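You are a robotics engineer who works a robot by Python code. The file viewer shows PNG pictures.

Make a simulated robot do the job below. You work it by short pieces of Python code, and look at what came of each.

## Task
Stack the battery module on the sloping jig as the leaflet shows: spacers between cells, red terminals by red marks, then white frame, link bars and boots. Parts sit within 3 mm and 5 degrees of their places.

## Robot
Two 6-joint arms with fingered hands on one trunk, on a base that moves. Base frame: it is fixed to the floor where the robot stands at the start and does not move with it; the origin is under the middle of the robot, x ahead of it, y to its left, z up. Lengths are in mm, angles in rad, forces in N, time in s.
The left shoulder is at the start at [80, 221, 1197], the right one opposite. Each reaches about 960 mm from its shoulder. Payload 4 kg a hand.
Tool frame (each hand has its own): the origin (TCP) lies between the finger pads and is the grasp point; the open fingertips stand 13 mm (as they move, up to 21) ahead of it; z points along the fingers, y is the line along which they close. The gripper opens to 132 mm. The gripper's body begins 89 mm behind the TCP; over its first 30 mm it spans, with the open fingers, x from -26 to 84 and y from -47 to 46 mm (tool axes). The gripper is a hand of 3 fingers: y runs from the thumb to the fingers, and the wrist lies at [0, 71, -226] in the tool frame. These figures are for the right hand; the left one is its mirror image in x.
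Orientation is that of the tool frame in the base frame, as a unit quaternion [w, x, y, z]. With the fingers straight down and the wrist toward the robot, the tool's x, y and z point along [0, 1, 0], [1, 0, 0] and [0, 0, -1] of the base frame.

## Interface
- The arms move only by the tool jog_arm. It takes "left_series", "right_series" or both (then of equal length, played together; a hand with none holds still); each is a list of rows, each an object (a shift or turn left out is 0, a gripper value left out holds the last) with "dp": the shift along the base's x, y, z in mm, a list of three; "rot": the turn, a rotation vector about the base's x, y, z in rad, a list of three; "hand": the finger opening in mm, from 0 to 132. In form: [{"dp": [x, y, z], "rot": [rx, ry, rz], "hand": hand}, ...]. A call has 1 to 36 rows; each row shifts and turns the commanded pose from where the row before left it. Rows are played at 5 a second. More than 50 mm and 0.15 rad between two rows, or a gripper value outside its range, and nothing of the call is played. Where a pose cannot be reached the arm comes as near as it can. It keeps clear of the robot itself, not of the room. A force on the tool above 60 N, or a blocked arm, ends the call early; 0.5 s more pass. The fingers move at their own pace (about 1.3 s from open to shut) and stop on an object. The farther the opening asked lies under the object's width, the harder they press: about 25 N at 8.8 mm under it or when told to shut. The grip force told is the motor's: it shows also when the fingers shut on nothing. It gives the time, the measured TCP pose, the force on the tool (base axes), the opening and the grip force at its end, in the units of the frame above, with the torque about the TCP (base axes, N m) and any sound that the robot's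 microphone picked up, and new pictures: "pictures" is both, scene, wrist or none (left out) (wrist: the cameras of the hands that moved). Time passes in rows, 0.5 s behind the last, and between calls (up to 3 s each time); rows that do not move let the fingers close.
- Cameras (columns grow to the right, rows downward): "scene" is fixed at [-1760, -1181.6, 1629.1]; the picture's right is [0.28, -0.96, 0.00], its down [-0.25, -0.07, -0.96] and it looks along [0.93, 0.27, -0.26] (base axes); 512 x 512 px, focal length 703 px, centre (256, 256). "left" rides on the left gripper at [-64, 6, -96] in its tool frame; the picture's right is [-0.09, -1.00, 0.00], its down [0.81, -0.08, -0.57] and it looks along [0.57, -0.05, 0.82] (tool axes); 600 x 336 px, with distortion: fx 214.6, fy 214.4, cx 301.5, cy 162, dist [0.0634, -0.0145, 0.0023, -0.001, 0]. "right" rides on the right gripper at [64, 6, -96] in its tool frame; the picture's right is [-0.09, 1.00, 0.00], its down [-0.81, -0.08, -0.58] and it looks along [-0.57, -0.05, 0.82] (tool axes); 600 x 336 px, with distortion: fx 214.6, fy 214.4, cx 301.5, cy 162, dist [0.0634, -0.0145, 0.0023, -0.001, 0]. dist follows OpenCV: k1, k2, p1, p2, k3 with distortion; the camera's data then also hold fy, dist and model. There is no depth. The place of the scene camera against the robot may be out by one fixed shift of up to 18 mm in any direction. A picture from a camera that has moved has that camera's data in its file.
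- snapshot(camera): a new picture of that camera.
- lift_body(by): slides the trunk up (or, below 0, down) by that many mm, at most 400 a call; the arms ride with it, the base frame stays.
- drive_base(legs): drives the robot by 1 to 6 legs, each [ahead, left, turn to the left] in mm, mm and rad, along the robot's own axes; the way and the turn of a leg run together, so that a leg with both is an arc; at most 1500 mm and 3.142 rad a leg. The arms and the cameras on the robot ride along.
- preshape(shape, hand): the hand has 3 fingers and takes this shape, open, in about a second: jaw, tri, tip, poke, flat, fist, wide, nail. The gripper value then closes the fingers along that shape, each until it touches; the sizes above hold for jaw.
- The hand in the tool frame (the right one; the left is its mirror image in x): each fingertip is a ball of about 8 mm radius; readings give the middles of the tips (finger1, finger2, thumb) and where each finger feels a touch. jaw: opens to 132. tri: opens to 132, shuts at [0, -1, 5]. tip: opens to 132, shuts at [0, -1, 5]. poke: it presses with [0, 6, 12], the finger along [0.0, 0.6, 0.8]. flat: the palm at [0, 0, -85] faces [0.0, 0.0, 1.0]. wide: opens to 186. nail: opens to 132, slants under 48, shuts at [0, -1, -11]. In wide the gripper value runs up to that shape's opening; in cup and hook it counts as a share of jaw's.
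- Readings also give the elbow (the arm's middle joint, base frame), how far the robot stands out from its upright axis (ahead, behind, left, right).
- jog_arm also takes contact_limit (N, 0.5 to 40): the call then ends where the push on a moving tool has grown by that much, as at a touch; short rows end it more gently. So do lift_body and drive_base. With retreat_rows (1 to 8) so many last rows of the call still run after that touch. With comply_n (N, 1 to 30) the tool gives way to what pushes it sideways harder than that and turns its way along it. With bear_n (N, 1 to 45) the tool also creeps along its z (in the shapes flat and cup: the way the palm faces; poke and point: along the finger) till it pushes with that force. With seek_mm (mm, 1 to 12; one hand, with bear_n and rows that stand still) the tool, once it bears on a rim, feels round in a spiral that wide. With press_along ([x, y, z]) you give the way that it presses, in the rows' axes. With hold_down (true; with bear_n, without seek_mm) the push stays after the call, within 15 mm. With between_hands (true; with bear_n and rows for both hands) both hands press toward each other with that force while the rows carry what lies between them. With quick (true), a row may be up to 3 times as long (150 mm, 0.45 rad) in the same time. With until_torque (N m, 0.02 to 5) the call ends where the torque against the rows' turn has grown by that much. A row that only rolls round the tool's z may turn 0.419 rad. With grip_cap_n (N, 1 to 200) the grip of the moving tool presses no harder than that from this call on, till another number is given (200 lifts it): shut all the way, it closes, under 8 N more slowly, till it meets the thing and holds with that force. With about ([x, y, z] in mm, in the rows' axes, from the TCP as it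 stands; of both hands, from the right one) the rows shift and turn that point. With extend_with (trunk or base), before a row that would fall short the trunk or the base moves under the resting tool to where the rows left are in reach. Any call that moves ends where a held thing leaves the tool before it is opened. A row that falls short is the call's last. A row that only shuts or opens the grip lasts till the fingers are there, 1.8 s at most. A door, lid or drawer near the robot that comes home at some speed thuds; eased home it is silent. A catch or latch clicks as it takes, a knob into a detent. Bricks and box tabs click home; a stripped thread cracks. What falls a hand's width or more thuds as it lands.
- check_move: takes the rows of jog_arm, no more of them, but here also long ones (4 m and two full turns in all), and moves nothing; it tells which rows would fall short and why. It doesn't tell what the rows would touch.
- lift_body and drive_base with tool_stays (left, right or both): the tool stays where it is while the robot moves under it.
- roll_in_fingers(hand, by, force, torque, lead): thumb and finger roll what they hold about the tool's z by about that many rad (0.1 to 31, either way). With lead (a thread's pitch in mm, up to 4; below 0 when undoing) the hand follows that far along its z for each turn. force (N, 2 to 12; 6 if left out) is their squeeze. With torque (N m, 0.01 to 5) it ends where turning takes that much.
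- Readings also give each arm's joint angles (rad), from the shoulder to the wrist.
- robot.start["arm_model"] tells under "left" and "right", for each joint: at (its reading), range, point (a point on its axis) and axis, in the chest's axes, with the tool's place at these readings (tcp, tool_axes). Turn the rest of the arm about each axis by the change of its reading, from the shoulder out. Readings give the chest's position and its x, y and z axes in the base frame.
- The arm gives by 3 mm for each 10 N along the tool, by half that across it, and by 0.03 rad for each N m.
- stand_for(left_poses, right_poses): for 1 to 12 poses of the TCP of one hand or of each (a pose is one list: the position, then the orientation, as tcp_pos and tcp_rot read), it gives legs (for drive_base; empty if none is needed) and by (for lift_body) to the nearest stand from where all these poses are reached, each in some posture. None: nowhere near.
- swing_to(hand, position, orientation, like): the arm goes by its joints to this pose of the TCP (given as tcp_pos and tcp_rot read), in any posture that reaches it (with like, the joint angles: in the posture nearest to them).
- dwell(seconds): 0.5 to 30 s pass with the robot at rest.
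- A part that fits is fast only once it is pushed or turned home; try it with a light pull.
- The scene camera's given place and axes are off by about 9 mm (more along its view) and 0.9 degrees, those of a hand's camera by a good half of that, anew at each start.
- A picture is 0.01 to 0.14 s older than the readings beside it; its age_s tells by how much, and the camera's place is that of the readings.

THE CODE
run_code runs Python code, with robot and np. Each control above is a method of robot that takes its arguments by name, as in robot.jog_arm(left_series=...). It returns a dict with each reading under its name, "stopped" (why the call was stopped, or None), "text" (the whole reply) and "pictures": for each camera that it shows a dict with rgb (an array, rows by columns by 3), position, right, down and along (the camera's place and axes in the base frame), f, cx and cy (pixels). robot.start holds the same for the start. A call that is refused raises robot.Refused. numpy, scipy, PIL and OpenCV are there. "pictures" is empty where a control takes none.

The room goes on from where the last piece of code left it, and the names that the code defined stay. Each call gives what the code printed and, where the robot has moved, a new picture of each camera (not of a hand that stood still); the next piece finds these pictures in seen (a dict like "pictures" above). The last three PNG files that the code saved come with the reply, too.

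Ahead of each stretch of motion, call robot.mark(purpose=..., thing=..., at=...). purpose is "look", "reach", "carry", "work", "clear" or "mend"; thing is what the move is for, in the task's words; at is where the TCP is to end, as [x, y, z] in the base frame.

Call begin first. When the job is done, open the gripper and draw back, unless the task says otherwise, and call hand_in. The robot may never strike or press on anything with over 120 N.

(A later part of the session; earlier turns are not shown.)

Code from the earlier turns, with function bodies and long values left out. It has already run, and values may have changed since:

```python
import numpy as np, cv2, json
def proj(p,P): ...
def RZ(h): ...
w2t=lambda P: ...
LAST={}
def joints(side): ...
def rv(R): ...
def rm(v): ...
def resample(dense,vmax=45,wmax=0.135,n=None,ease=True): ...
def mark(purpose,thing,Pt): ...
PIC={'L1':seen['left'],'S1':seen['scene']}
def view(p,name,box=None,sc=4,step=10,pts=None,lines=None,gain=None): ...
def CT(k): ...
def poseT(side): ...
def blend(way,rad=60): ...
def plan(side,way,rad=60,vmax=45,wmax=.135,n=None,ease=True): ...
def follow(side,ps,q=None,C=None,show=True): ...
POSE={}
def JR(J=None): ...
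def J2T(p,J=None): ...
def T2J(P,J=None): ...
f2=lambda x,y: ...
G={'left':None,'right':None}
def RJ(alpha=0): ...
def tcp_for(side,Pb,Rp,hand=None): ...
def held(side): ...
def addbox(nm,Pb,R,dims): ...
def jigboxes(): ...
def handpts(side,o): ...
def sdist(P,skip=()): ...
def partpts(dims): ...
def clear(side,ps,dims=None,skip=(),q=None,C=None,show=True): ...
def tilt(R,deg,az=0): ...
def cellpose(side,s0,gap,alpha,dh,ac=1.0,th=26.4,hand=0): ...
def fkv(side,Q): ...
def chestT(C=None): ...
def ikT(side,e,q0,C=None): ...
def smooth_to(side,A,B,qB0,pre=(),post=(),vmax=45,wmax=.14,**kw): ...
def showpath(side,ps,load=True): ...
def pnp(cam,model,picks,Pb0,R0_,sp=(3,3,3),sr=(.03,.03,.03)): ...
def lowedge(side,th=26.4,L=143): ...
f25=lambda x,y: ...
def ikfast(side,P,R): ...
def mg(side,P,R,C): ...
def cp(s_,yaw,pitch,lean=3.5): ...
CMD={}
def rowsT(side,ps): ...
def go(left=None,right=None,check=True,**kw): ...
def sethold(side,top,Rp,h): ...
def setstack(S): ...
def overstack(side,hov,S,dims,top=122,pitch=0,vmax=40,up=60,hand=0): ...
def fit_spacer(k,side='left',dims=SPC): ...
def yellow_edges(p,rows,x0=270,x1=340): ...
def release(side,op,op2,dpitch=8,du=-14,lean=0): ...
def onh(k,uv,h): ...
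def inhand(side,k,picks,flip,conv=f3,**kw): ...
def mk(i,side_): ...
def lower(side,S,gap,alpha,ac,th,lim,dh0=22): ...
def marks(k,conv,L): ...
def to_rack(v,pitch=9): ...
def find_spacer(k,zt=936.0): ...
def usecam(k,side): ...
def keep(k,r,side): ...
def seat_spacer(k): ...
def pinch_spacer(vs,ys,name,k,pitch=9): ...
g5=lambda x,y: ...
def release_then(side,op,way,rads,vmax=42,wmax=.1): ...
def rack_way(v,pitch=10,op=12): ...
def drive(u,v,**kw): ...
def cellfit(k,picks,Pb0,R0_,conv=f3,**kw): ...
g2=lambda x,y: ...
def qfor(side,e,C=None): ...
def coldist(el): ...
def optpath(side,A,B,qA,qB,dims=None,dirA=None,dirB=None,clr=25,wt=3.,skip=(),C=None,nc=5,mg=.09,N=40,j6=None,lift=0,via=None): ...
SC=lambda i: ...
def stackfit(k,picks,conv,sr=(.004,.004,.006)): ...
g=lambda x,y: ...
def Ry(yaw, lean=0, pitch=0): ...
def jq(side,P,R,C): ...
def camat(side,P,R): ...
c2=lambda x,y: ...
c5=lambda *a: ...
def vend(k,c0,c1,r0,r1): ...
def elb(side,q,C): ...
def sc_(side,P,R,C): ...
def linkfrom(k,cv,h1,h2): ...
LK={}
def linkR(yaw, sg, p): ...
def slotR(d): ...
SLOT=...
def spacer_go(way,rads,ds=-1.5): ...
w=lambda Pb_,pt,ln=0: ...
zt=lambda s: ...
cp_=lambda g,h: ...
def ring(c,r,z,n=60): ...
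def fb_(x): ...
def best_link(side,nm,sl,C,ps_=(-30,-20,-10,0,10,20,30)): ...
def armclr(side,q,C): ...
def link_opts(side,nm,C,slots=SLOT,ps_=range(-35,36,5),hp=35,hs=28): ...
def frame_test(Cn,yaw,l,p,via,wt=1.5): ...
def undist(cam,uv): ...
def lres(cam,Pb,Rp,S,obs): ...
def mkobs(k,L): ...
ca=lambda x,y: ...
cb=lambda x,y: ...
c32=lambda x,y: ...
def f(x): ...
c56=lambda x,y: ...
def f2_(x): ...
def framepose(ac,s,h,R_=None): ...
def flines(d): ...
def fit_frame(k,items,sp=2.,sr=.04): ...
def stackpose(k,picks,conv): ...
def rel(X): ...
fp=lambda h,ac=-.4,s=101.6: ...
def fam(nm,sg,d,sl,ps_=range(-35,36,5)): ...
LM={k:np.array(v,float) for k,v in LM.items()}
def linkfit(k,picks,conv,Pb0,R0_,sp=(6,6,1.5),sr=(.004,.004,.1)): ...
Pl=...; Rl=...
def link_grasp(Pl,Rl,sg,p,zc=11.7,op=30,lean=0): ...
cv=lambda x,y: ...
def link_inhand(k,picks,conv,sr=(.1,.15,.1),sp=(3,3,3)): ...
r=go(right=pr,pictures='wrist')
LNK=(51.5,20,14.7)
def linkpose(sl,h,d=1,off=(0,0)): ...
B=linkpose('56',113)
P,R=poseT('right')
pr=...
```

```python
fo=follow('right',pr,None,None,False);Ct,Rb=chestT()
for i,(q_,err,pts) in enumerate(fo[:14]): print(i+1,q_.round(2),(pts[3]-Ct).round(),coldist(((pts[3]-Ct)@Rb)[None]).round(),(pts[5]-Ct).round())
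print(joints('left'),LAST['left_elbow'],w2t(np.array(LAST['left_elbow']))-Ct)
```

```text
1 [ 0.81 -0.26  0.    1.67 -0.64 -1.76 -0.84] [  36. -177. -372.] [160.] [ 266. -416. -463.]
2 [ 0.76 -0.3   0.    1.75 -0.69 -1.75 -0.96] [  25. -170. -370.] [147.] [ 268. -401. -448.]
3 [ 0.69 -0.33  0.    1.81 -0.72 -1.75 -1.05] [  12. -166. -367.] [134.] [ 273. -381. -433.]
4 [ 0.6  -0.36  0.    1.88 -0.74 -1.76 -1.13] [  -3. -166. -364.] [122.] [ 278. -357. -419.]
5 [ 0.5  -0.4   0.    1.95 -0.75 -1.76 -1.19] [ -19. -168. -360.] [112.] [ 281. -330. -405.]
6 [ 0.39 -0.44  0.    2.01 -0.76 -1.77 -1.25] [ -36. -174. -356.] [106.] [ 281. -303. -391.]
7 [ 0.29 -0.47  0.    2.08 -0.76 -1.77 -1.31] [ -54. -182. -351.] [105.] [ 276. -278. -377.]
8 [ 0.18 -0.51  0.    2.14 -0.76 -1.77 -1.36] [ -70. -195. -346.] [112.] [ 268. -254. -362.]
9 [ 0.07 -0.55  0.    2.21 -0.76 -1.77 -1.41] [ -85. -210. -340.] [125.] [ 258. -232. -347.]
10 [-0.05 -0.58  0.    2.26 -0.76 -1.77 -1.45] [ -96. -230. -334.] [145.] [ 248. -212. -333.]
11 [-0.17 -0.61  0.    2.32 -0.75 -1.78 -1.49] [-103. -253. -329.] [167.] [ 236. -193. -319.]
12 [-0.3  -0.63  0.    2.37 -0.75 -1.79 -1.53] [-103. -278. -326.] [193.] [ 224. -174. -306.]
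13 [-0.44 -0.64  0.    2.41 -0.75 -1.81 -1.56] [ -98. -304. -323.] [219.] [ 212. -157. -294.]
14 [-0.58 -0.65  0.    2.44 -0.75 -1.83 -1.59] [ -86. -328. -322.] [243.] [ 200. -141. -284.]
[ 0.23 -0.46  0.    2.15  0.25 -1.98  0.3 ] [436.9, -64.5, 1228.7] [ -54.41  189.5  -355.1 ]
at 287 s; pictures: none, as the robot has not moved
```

```python
_cd=coldist
def coldist(el): return _cd(el)-12
pr=smooth_to('right',(P,R,0),B,qfor('right',B),dims=LNK,dirA=[0,.1,1],dirB=-JR()[:,2]+[0,.6,0],clr=30,wt=.4,nc=5,via=[[680,-360,990],[690,-230,1060],[645,-120,1075]],vmax=45,wmax=.147)
showpath('right',pr);_=clear('right',pr,LNK)
mark('carry','link bar',pr[-1][0])
r=go(right=pr,pictures='wrist');keep('R29',r,'right');view(PIC['R29'],'a.png',(150,0,450,240),5,10,gain=.8)
```

```text
636,-433,900 t4; 641,-424,918 t6; 652,-408,935 t7; 664,-387,951 t9; 675,-364,965 t10; 683,-340,980 t10; 689,-319,993 t11; 692,-299,1007 t11; 693,-280,1020 t11; 693,-261,1033 t11; 691,-243,1045 t11; 689,-225,1056 t11; 685,-206,1067 t11; 680,-188,1075 t11; 675,-169,1081 t11; 669,-151,1085 t12; 662,-131,1086 t12; 655,-112,1083 t14; 648,-95,1078 t15; 641,-80,1072 t17; 636,-70,1063 t19; 634,-66,1055 t20; 635,-65,1051 t21
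right rows 23 worst margin (np.float64(0.1), 16) maxerr 0.0 q end [-1.23 -0.54  0.    2.32 -0.65 -1.67 -2.09] elbow [ 465. -348. 1243.] min elbow z 1212
h43:table p41:table m0.24 | h61:table p59:table m0.24 | h78:table p76:table m0.22 | h82:rail1 p91:table m0.19 | h77:rail1 p86:leaflet m0.17 | h72:slope p77:slope m0.15 | h57:slope p63:slope m0.15 | h44:rail1 p50:rail1 m0.15 | h36:rail1 p39:rail1 m0.16 | h32:rail1 p33:rail1 m0.17 | h38:rail1 p37:rail1 m0.18 | h50:rail1 p48:rail1 m0.19 | h60:frameS p59:rail1 m0.17 | h50:frameS p58:frameS m0.13 | h39:frameS p42:frameS m0.11 | h35:frameS p31:frameS m0.10 | h36:frameS p30:frameS m0.10 | h33:frameS p30:studs m0.11 | h28:studs p25:studs m0.14 | h25:studs p23:studs m0.17 | h20:studs p18:studs m0.21 | h14:studs p12:studs m0.23 | h10:studs p9:studs m0.24
right T [ 635.2  -65.6 1051.6] z [-0.06, -0.183, -0.981] y [-0.998, -0.008, 0.063] F [ 0.5  0.1 -0.6] open 14.7 grip 8.0 q [-1.24 -0.55  0.    2.33 -0.66 -1.68 -2.08] touch [[7.9, 13.1, 7.4], [-7.0, 13.0, 4.5], [0.1, -7.8, 4.9]]
t 292.3 base [366.5, -242.6, -0.65] chest [364.7, -247.7, 1583.8] stopped None
  >> right joints allow a turn about the tool's z of: [0.524, -0.698]
  >> stops so far: 1
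  err right [ 0.1 -0.4 -0.4] [-0.1  -0.17  0.1 ]
at 292 s; pictures: scene, right, a.png
```

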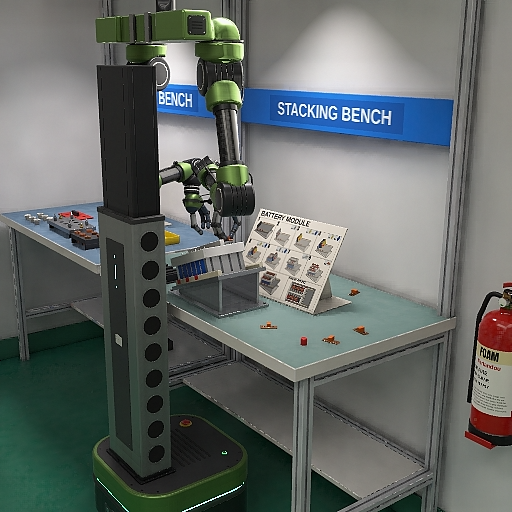

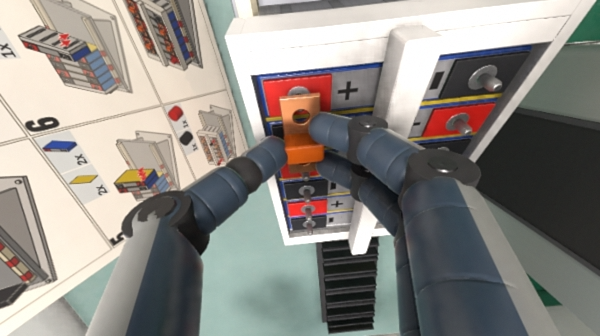

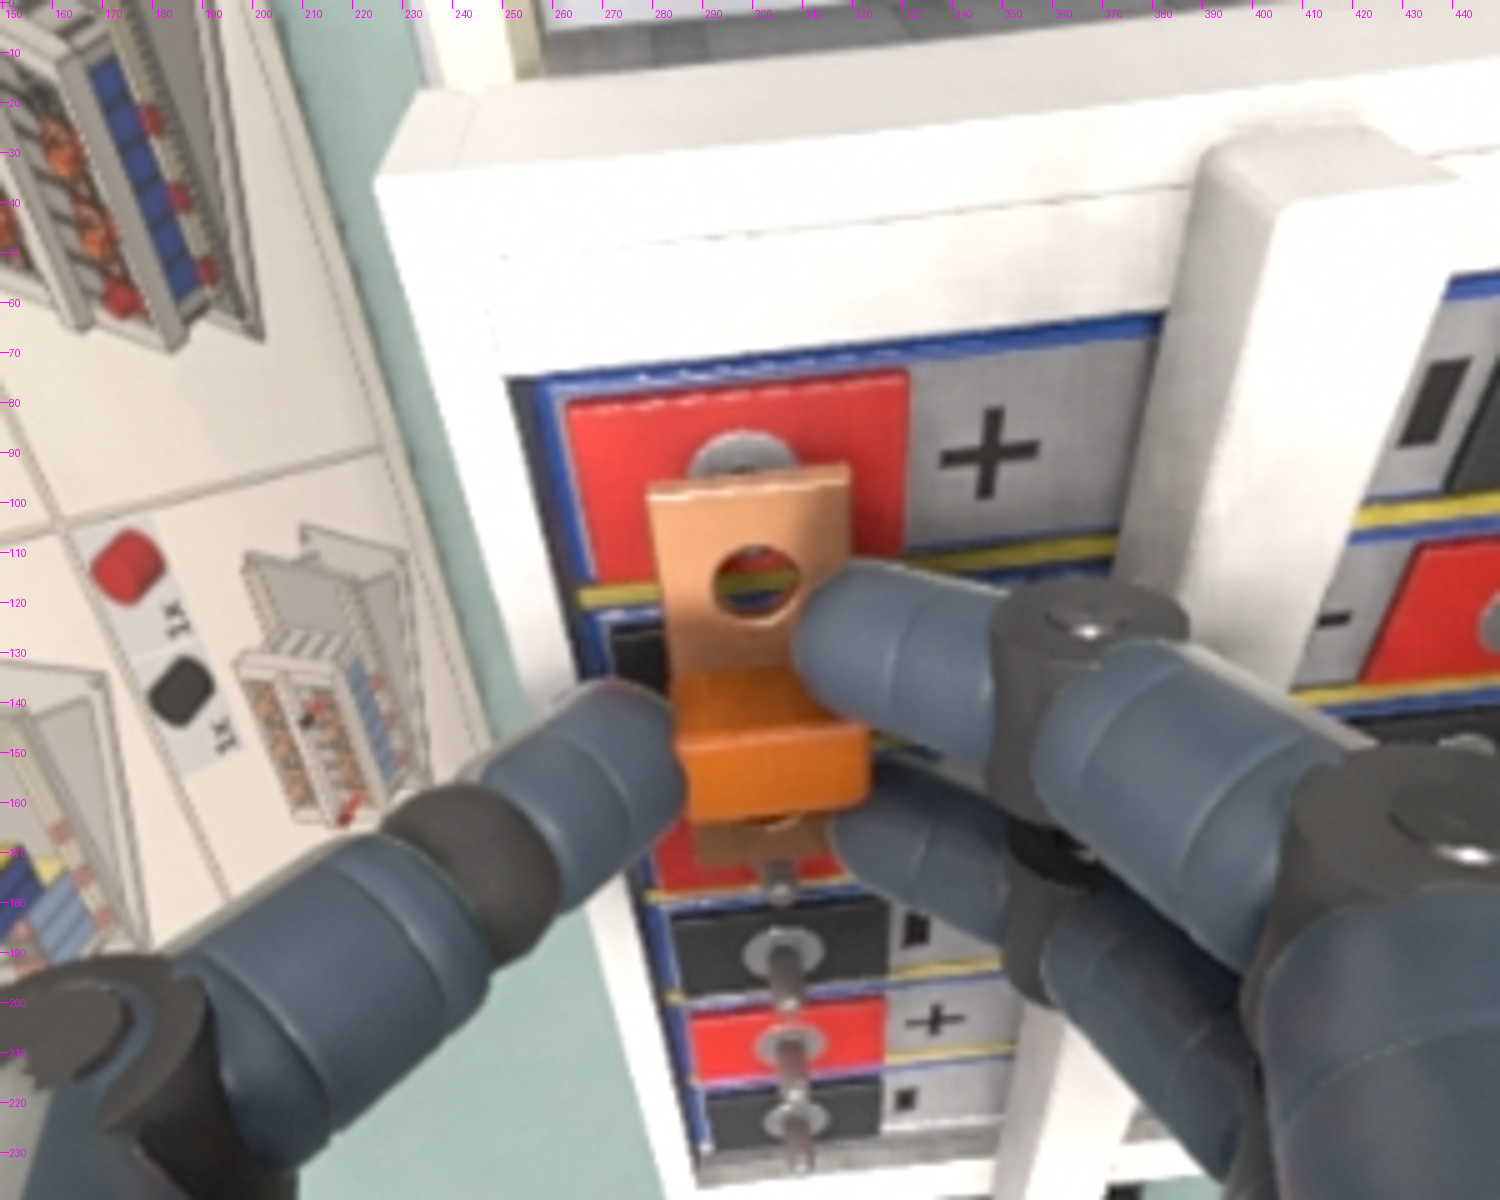

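```python
cv=lambda x,y:(x/5+149.5,y/5-.5)
link_inhand('R29',{'c+l':(648,493),'c+r':(850,475),'h+':(756,582),'c-l':(696,866),'t+l':(679,747),'t+r':(868,727),'t-l':(690,822),'t-r':(868,802),'b+l':(672,680)},cv,sr=(.04,.06,.05),sp=(1.5,1.5,1.5))
PS,RS=stackpose('R29',{'6plus':(990,453),'6minus':(1433,402),'3pb':(784,953),'2pr':(790,1046),'1pb':(796,1118),'2plus':(936,1021),'1minus':(906,1099),'6rir':(908,370),'4sr':(779,889),'3sb':(789,1001)},cv)
def holes():
    Pb,Rp=held('right');print('holes (bottom)',[rel(Pb+Rp@[x,0,0]).round(1).tolist() for x in(15,-15)],'link roll/pitch/yaw',np.degrees(rv(slotR(1).T@RJ()@RS.T@Rp)).round(1))
holes();print(T2J(PS),np.degrees(rv(RJ().T@RS)),SC(6),SC(5))
def studpts(ids,ac): return [PS+RS@[ac,-SC(i),h] for i in ids for h in(1.7,13.9)]
view(PIC['R29'],'a.png',(260,60,520,200),6,10,gain=.8,pts=proj(CT('R29'),np.array(studpts((5,6),52.5)+studpts((5,6),-52.5))))
```

```text
pnp shift [-0.39  0.14 -0.35] rot deg [ 1.34  1.49 -0.35] rms px 0.75
in tool [ 1.17  1.74 15.9 ] long axis [ 0.99  0.03 -0.15] normal [-0.15  0.09 -0.98]
pnp shift [-2.13  0.05  1.95] rot deg [-0.08  0.42  0.57] rms px 0.46
holes (bottom) [[52.5, 177.6, 22.0], [52.9, 147.7, 22.8]] link roll/pitch/yaw [ 1.9  1.4 -0.8]
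[-1.58 -0.06 91.95] [-0.08  0.42  0.57] 176.8 146.70000000000002
at 292 s; pictures: a.png
```

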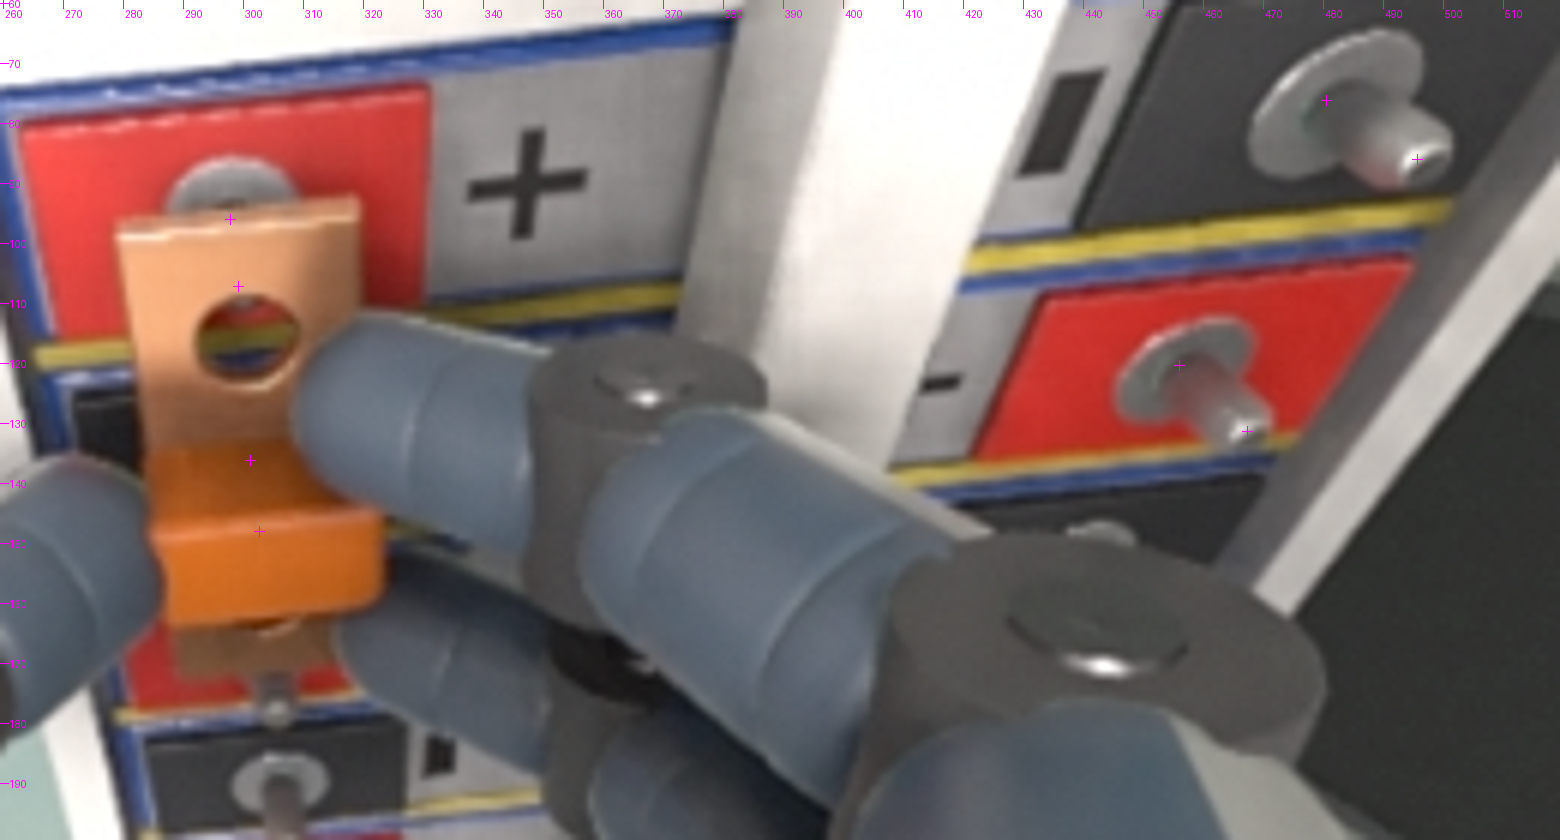

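```python
def lp(sl,h,d=1,off=(0,0)):
    Rs=RJ()@rm(rv(RJ().T@RS)*.5)@RJ().T
    return tcp_for('right',PS+RS@[SLOT[sl][0]+off[0],-(SLOT[sl][1]+off[1]),h],Rs@slotR(d),0)
def link_lower(sl,d=1,off=(0,0)):
    CMD.pop('right',None);return plan('right',[lp(sl,17,d,off),lp(sl,-1.5,d,off)],2,3,.02,ease=False)
pr=link_lower('56');_=follow('right',pr,None,None,True)
mark('carry','link bar',pr[-1][0])
r=go(right=pr,contact_limit=4,comply_n=1.5,pictures='wrist');keep('R30',r,'right');holes();view(PIC['R30'],'a.png',(200,40,440,240),6,10,gain=.8)
```

```text
right rows 9 worst margin (np.float64(0.25), 0) maxerr 0.0 q end [-1.19 -0.54  0.    2.26 -0.63 -1.63 -2.1 ] elbow [ 459. -346. 1244.] min elbow z 1240
right T [ 636.3  -70.4 1035. ] z [-0.098, -0.207, -0.974] y [-0.995, -0.006, 0.101] F [-0.6  0.4 -0.1] open 16.2 grip 7.5 q [-1.19 -0.55  0.    2.28 -0.62 -1.64 -2.11] touch [[9.3, 12.1, 9.8], [-7.7, 13.9, 3.9], [0.7, -6.8, 4.1]]
t 294.5 base [366.5, -242.6, -0.65] chest [364.4, -247.0, 1583.7] stopped stopped in row 9 (right hand): the force on the tool changed by as much as was asked; the commanded pose now lies on the row's line, as far along as the tool got
  >> right joints allow a turn about the tool's z of: [0.524, -0.698]
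  >> stops so far: 1
  >> stopped in row 9 (right hand): the force on the tool changed by as much as was asked; the commanded pose now lies on the row's line, as far along as the tool got
holes (bottom) [[54.3, 177.6, 3.4], [54.4, 147.6, 3.4]] link roll/pitch/yaw [-0.   0.1 -0.1]
at 295 s; pictures: scene, right, a.png
```

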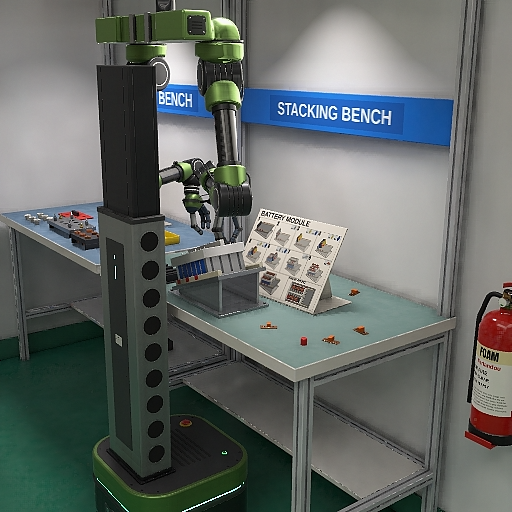

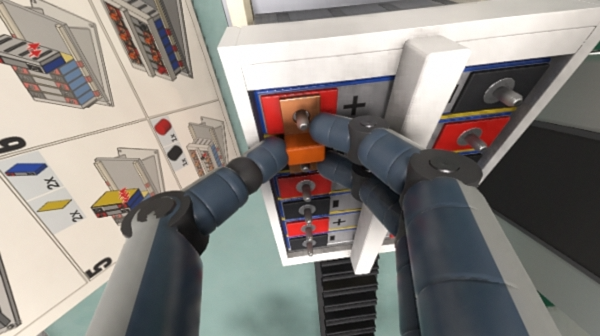

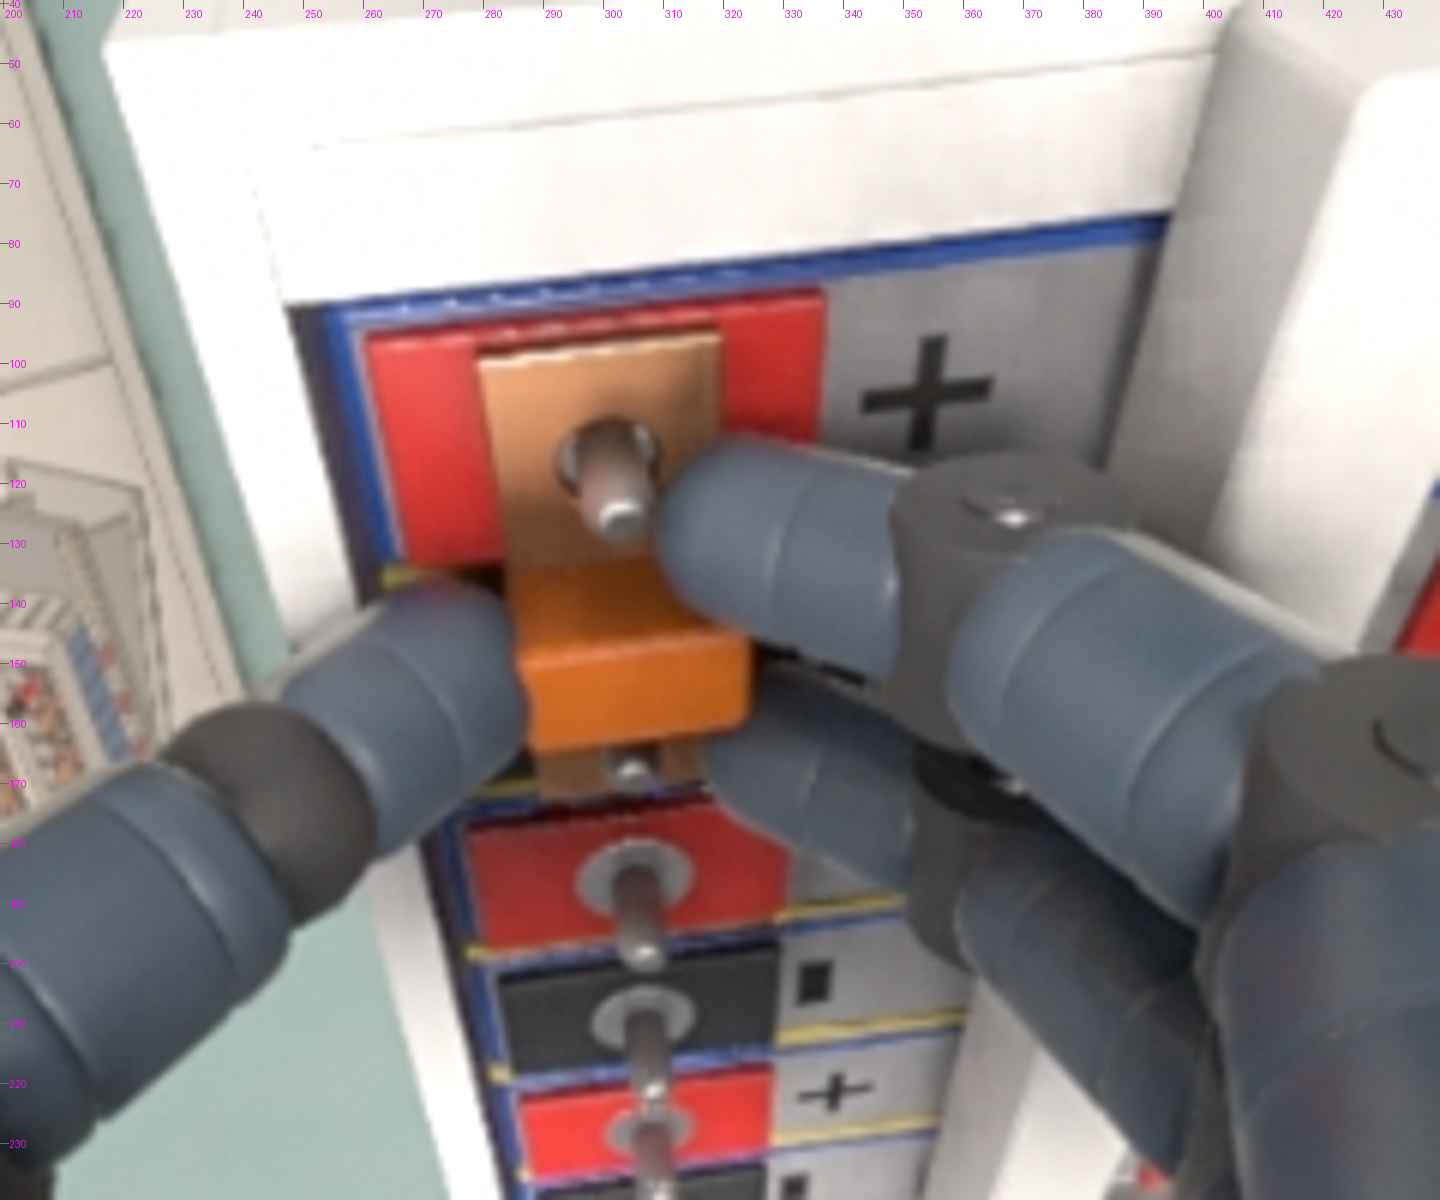

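```python
def addlink(sl): addbox('lk'+sl,J2T([SLOT[sl][0]+.7,SLOT[sl][1],91.7]),RJ(),(20,12,15))
def leave_to(B,via,op=23,hup=22,**kw):
    CMD.pop('right',None);P,R=poseT('right');M=JR()
    a_=resample(blend([(P,R,op),(P+M@[0,0,hup],R,op+2)],8),11,.08,ease=False);qA=ikT('right',a_[-1],joints('right'))[0]
    o=dict(dirA=M@[0,.5,1],dirB=[0,0,-1],clr=30,wt=.25,nc=5,via=via);o.update(kw)
    d=optpath('right',a_[-1],B,qA,qfor('right',B),**o)
    return [(P,R,op)]*2+a_+resample(d,46,.147)
def link_hover(nm,sg,p,dz=30):
    Rg,_=linkR(LK[nm][1],sg,p);return (LK[nm][0]+[0,0,17+dz]-Rg[:,2]*3,Rg,30)
addlink('56');B=link_hover('l4',-1,-10)
pr=leave_to(B,[[680,-200,1070],[730,-400,1000],[760,-540,930]]);showpath('right',pr,False);_=clear('right',pr)
mark('reach','link bar',B[0])
r=go(right=pr,pictures='wrist');keep('R31',r,'right');view(PIC['R31'],'a.png',(220,50,380,180),8,10,gain=.8)
```

```text
636,-71,1035 t13; 636,-71,1035 t13; 636,-67,1045 t13; 636,-63,1056 t13; 636,-64,1061 t13; 639,-71,1070 t12; 645,-86,1077 t11; 652,-106,1081 t10; 660,-130,1083 t10; 667,-155,1082 t9; 676,-181,1079 t8; 684,-207,1072 t8; 692,-234,1063 t7; 699,-263,1053 t6; 705,-293,1041 t6; 710,-323,1028 t6; 715,-353,1016 t6; 721,-383,1004 t6; 728,-413,992 t6; 735,-443,980 t6; 742,-473,968 t6; 749,-502,956 t7; 756,-528,943 t7; 760,-551,931 t8; 764,-568,919 t9; 766,-579,906 t9; 766,-582,896 t10; 766,-582,891 t10
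right rows 28 worst margin (np.float64(0.11), 7) maxerr 0.0 q end [ 0.84  0.34  0.    0.96 -0.57 -1.74 -0.65] elbow [ 626. -314. 1243.] min elbow z 1207
h-6:studs m0.29 | h-6:studs m0.29 | h5:studs m0.27 | h15:lk56 m0.24 | h20:lk56 m0.23 | h27:lk56 m0.18 | h30:studs m0.13 | h30:studs m0.11 | h33:studs m0.12 | h31:frameS m0.14 | h41:frameS m0.16 | h58:frameS m0.18 | h56:rail1 m0.21 | h50:rail1 m0.26 | h59:rail1 m0.32 | h75:rail1 m0.37 | h81:leaflet m0.39 | h68:leaflet m0.39 | h56:leaflet m0.38 | h51:leaflet m0.36 | h60:leaflet m0.35 | h72:leaflet m0.33 | h75:leaflet m0.31 | h74:table m0.30 | h62:table m0.28 | h49:table m0.28 | h39:table m0.27 | h34:table m0.27
right T [ 766.4 -582.9  890.6] z [-0.019, -0.178, -0.984] y [0.996, -0.09, -0.003] F [-0.1 -0.1 -0.3] open 30.5 grip 0.0 q [ 0.84  0.33  0.    0.98 -0.58 -1.74 -0.65] touch None
t 301.8 base [366.5, -242.7, -0.65] chest [365.8, -248.3, 1583.3] stopped None
  >> right joints allow a turn about the tool's z of: [3.84, -2.094]
  >> stops so far: 1
  err right [-0.3 -0.8 -1.1] [-0.32  0.18 -0.16]
at 302 s; pictures: scene, right, a.png
```

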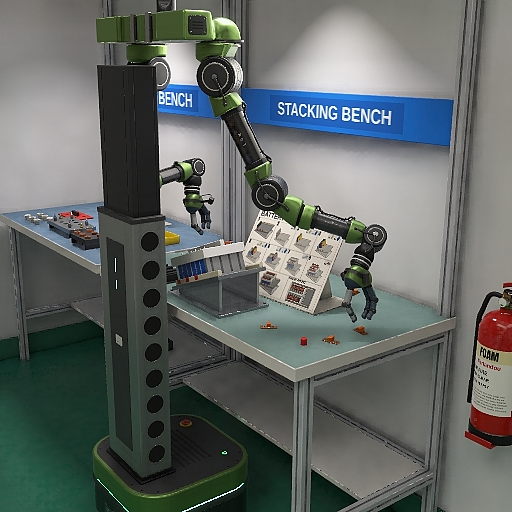

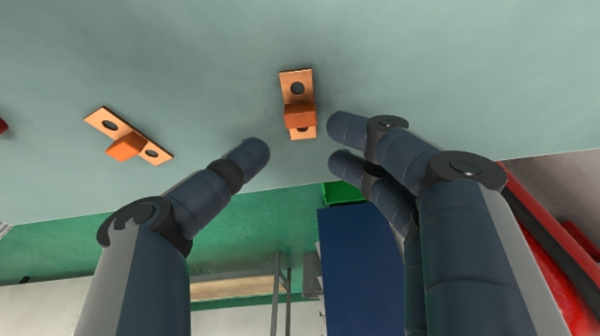

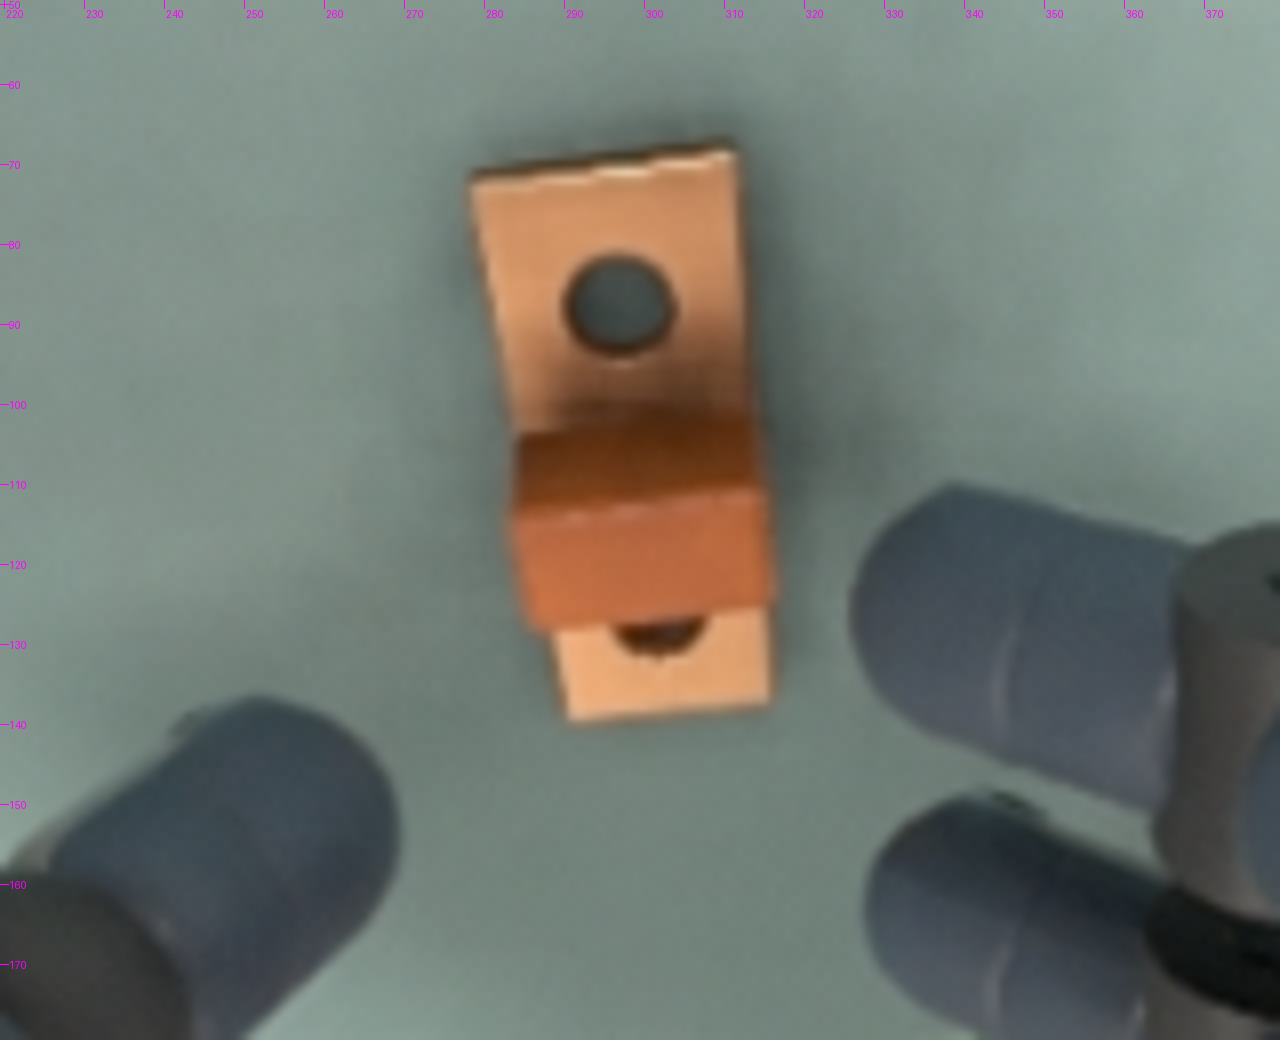

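```python
cv=lambda x,y:(x/8+219.5,y/8+49.5)
Pl,Rl=linkfit('R31',{'c+l':(469,186),'c+r':(739,154),'h+':(620,307),'c-l':(566,723),'c-r':(773,704),'t+l':(509,514),'t+r':(768,486),'t-l':(528,636),'b+l':(515,436),'b+r':(755,410)},cv,LK['l4'][0],RZ(np.radians(LK['l4'][1])))
pr=link_grasp(Pl,Rl,-1,-10,zc=12.0)
mark('reach','link bar',pr[-1][0])
r=go(right=pr,contact_limit=5,grip_cap_n=8,pictures='wrist');keep('R32',r,'right');print(LAST['right_fingertips'],POSE['R32'][0]);view(PIC['R32'],'a.png',(220,70,400,220),7,10,gain=.75)
```

```text
pnp shift [-1.86  0.34 -0.55] rot deg [0.06 0.03 1.06] rms px 0.29
link [ 765.49 -585.32  841.65] yaw 86.04
right T [ 765.3 -584.   857.8] z [-0.012, -0.17, -0.985] y [0.997, -0.073, -0.0] F [-0.1  0.6  0.6] open 15.4 grip 5.4 q [ 0.85  0.38  0.    0.79 -0.57 -1.62 -0.61] touch [[7.1, 12.4, 5.6], [-4.8, 13.6, 3.6], [-0.4, -7.4, 4.8]]
t 305.0 base [366.5, -242.7, -0.65] chest [365.7, -248.4, 1583.3] stopped None
  >> right joints allow a turn about the tool's z of: [3.84, -2.094]
  >> stops so far: 1
  err right [ 1.2  0.3 -1.1] [ 0.19 -0.01 -0.22]
[[12.1, 16.7, 5.2], [-12.0, 13.6, 5.1], [0.2, -15.1, 3.0]] [ 764.67 -583.95  860.58]
at 305 s; pictures: scene, right, a.png
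```

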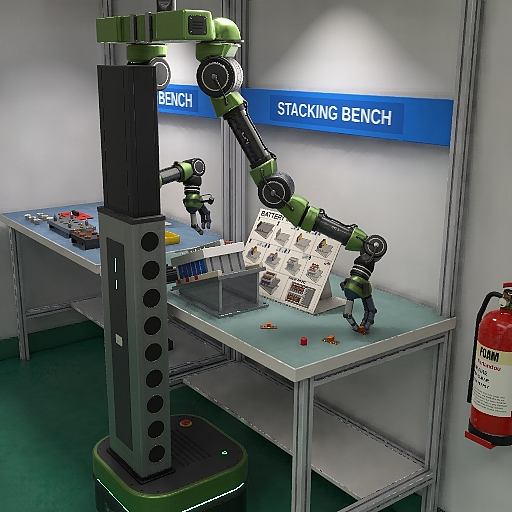

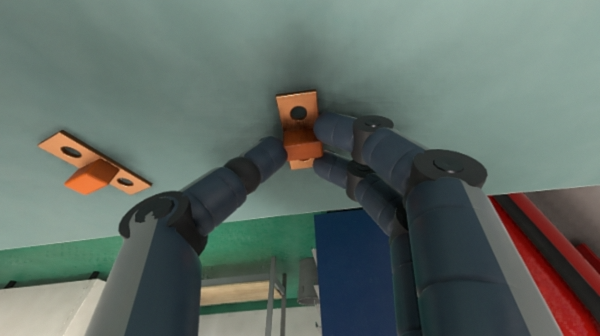

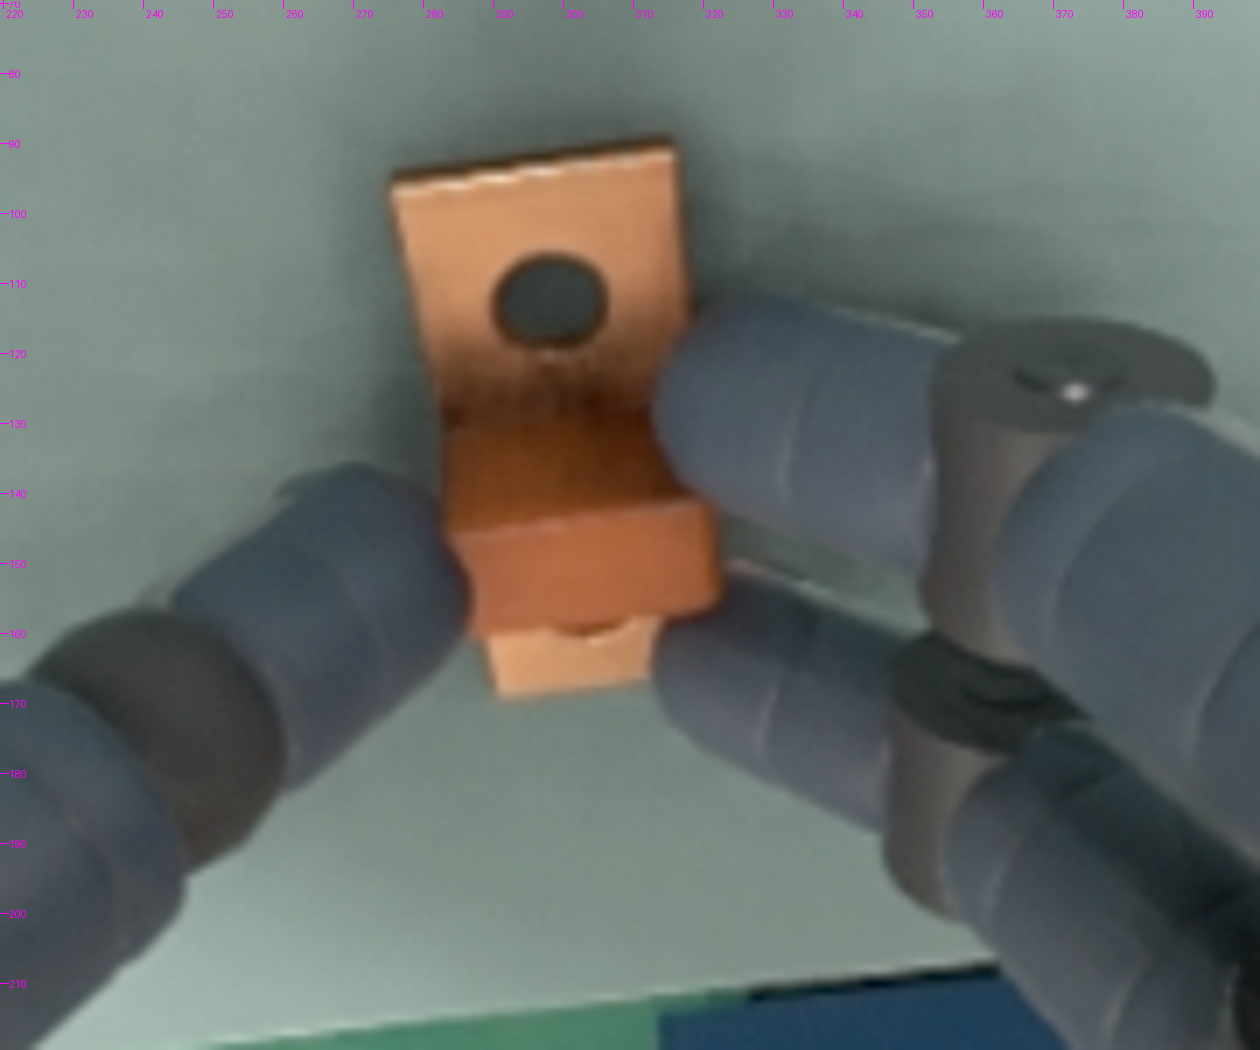

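```python
cv=lambda x,y:(x/7+219.5,y/7+69.5)
sethold('right',Pl,Rl,0)
link_inhand('R32',{'c+l':(391,186),'c+r':(676,151),'h+':(550,303),'c-l':(498,698),'t+l':(451,540),'t+r':(718,502),'t-l':(472,638),'t-r':(722,609),'b+l':(444,432)},cv,sr=(.03,.03,.05))
def carry_link(B,via,**kw):
    P,R=poseT('right');CMD.pop('right',None);A=(P+[0,0,6],R,0)
    o=dict(dims=LNK,dirA=[0,.1,1],dirB=-JR()[:,2]+[0,.6,0],clr=30,wt=.4,nc=5,via=via,vmax=45,wmax=.147);o.update(kw)
    ps=smooth_to('right',A,B,qfor('right',B),**o);showpath('right',ps);clear('right',ps,LNK);return ps
pr=carry_link(linkpose('34',113,off=(-1,0)),[[745,-470,970],[700,-250,1060],[650,-80,1075]])
mark('carry','link bar',pr[-1][0])
r=go(right=pr,pictures='wrist');keep('R33',r,'right');view(PIC['R33'],'a.png',(220,0,520,220),5,10,gain=.8)
```

```text
pnp shift [ 1.21 -0.77  1.64] rot deg [ 2.58 -0.54  1.62] rms px 0.59
in tool [ 2.81  1.77 17.06] long axis [ 0.98 -0.03 -0.18] normal [-0.18  0.05 -0.98]
764,-583,874 t3; 763,-573,894 t3; 761,-555,914 t4; 758,-529,931 t4; 754,-500,948 t5; 750,-467,963 t5; 745,-434,978 t6; 739,-400,992 t6; 734,-367,1005 t7; 728,-334,1019 t7; 723,-302,1031 t7; 718,-271,1044 t8; 712,-240,1056 t8; 705,-210,1067 t8; 696,-182,1075 t9; 687,-155,1081 t9; 677,-128,1084 t10; 667,-102,1084 t11; 658,-76,1080 t13; 648,-52,1073 t14; 640,-31,1064 t16; 634,-15,1051 t18; 633,-8,1038 t20; 633,-7,1032 t21
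right rows 24 worst margin (np.float64(0.09), 18) maxerr 0.0 q end [-1.34 -0.38  0.    2.17 -0.7  -1.76 -1.97] elbow [ 496. -298. 1222.] min elbow z 1207
h17:table p14:table m0.35 | h38:table p34:table m0.33 | h57:table p53:table m0.32 | h74:table p71:table m0.32 | h69:leaflet p87:table m0.33 | h53:leaflet p70:leaflet m0.34 | h42:leaflet p58:leaflet m0.35 | h47:leaflet p44:leaflet m0.36 | h59:leaflet p53:leaflet m0.36 | h72:leaflet p64:leaflet m0.36 | h71:rail1 p73:rail1 m0.34 | h56:rail1 p54:rail1 m0.28 | h54:rail1 p49:rail1 m0.22 | h66:rail1 p60:rail1 m0.18 | h50:frameS p60:frameS m0.15 | h36:frameS p38:frameS m0.13 | h33:frameS p29:frameS m0.13 | h33:studs p32:frameS m0.10 | h34:lk56 p30:studs m0.09 | h34:lk56 p29:lk56 m0.09 | h34:studs p26:lk56 m0.12 | h27:studs p23:studs m0.17 | h18:studs p14:studs m0.22 | h12:studs p9:studs m0.25
right T [ 633.5   -5.3 1031.4] z [-0.044, -0.181, -0.982] y [-0.999, 0.039, 0.038] F [0.6 0.9 0.4] open 4.1 grip 8.0 q [-1.35 -0.38  0.    2.17 -0.69 -1.76 -1.97] touch [[4.9, 9.1, 5.1], [-7.2, 6.7, 4.2], [-0.4, 0.0, 3.2]]
t 310.4 base [366.4, -242.6, -0.65] chest [364.6, -246.2, 1582.8] stopped None
  >> right joints allow a turn about the tool's z of: [0.349, -0.873]
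  >> stops so far: 1
  err right [ 0.   2.  -0.8] [-0.12  0.26  0.01]
at 310 s; pictures: scene, right, a.png
```

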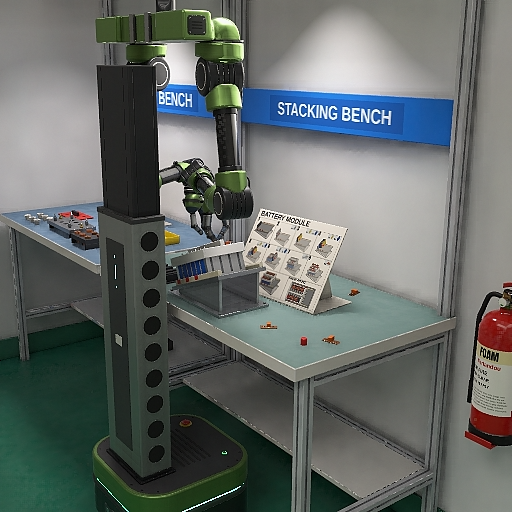

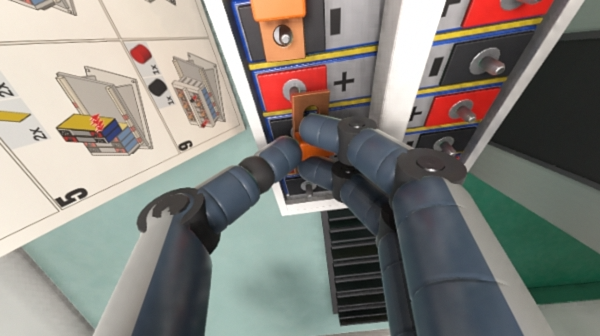

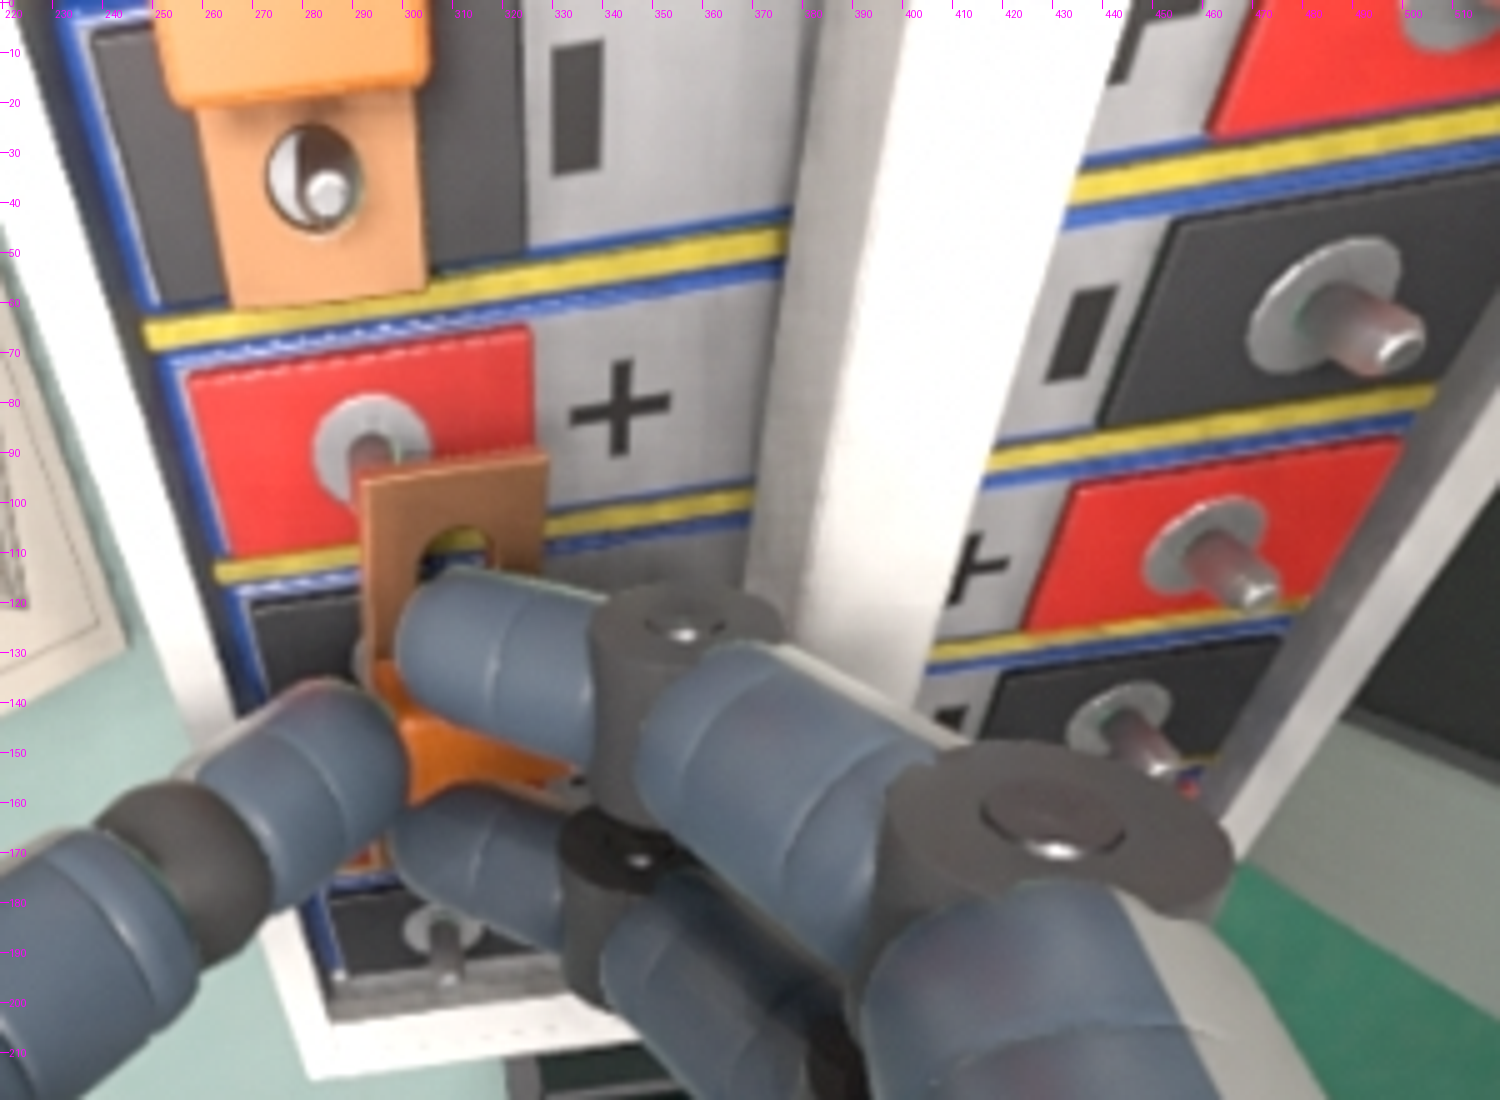

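```python
print(r['right_fingertips'],r['right_touch'],r['right_gripper_force'])
s_r=robot.snapshot(camera='right');print(s_r['text'][:600]);keep('R34',s_r,'right')
view(PIC['R34'],'a.png',(265,75,355,195),11,10,gain=.7)
view(PIC['R15'],'b.png',(265,75,355,195),8,10,gain=.7)
```

```text
[[12.6, 9.1, 3.4], [-12.3, 5.9, 3.8], [-0.2, -6.7, 2.6]] [[4.9, 9.1, 5.1], [-7.2, 6.7, 4.2], [-0.4, 0.0, 3.2]] 8.0
taken
at 310 s; pictures: a.png, b.png
```

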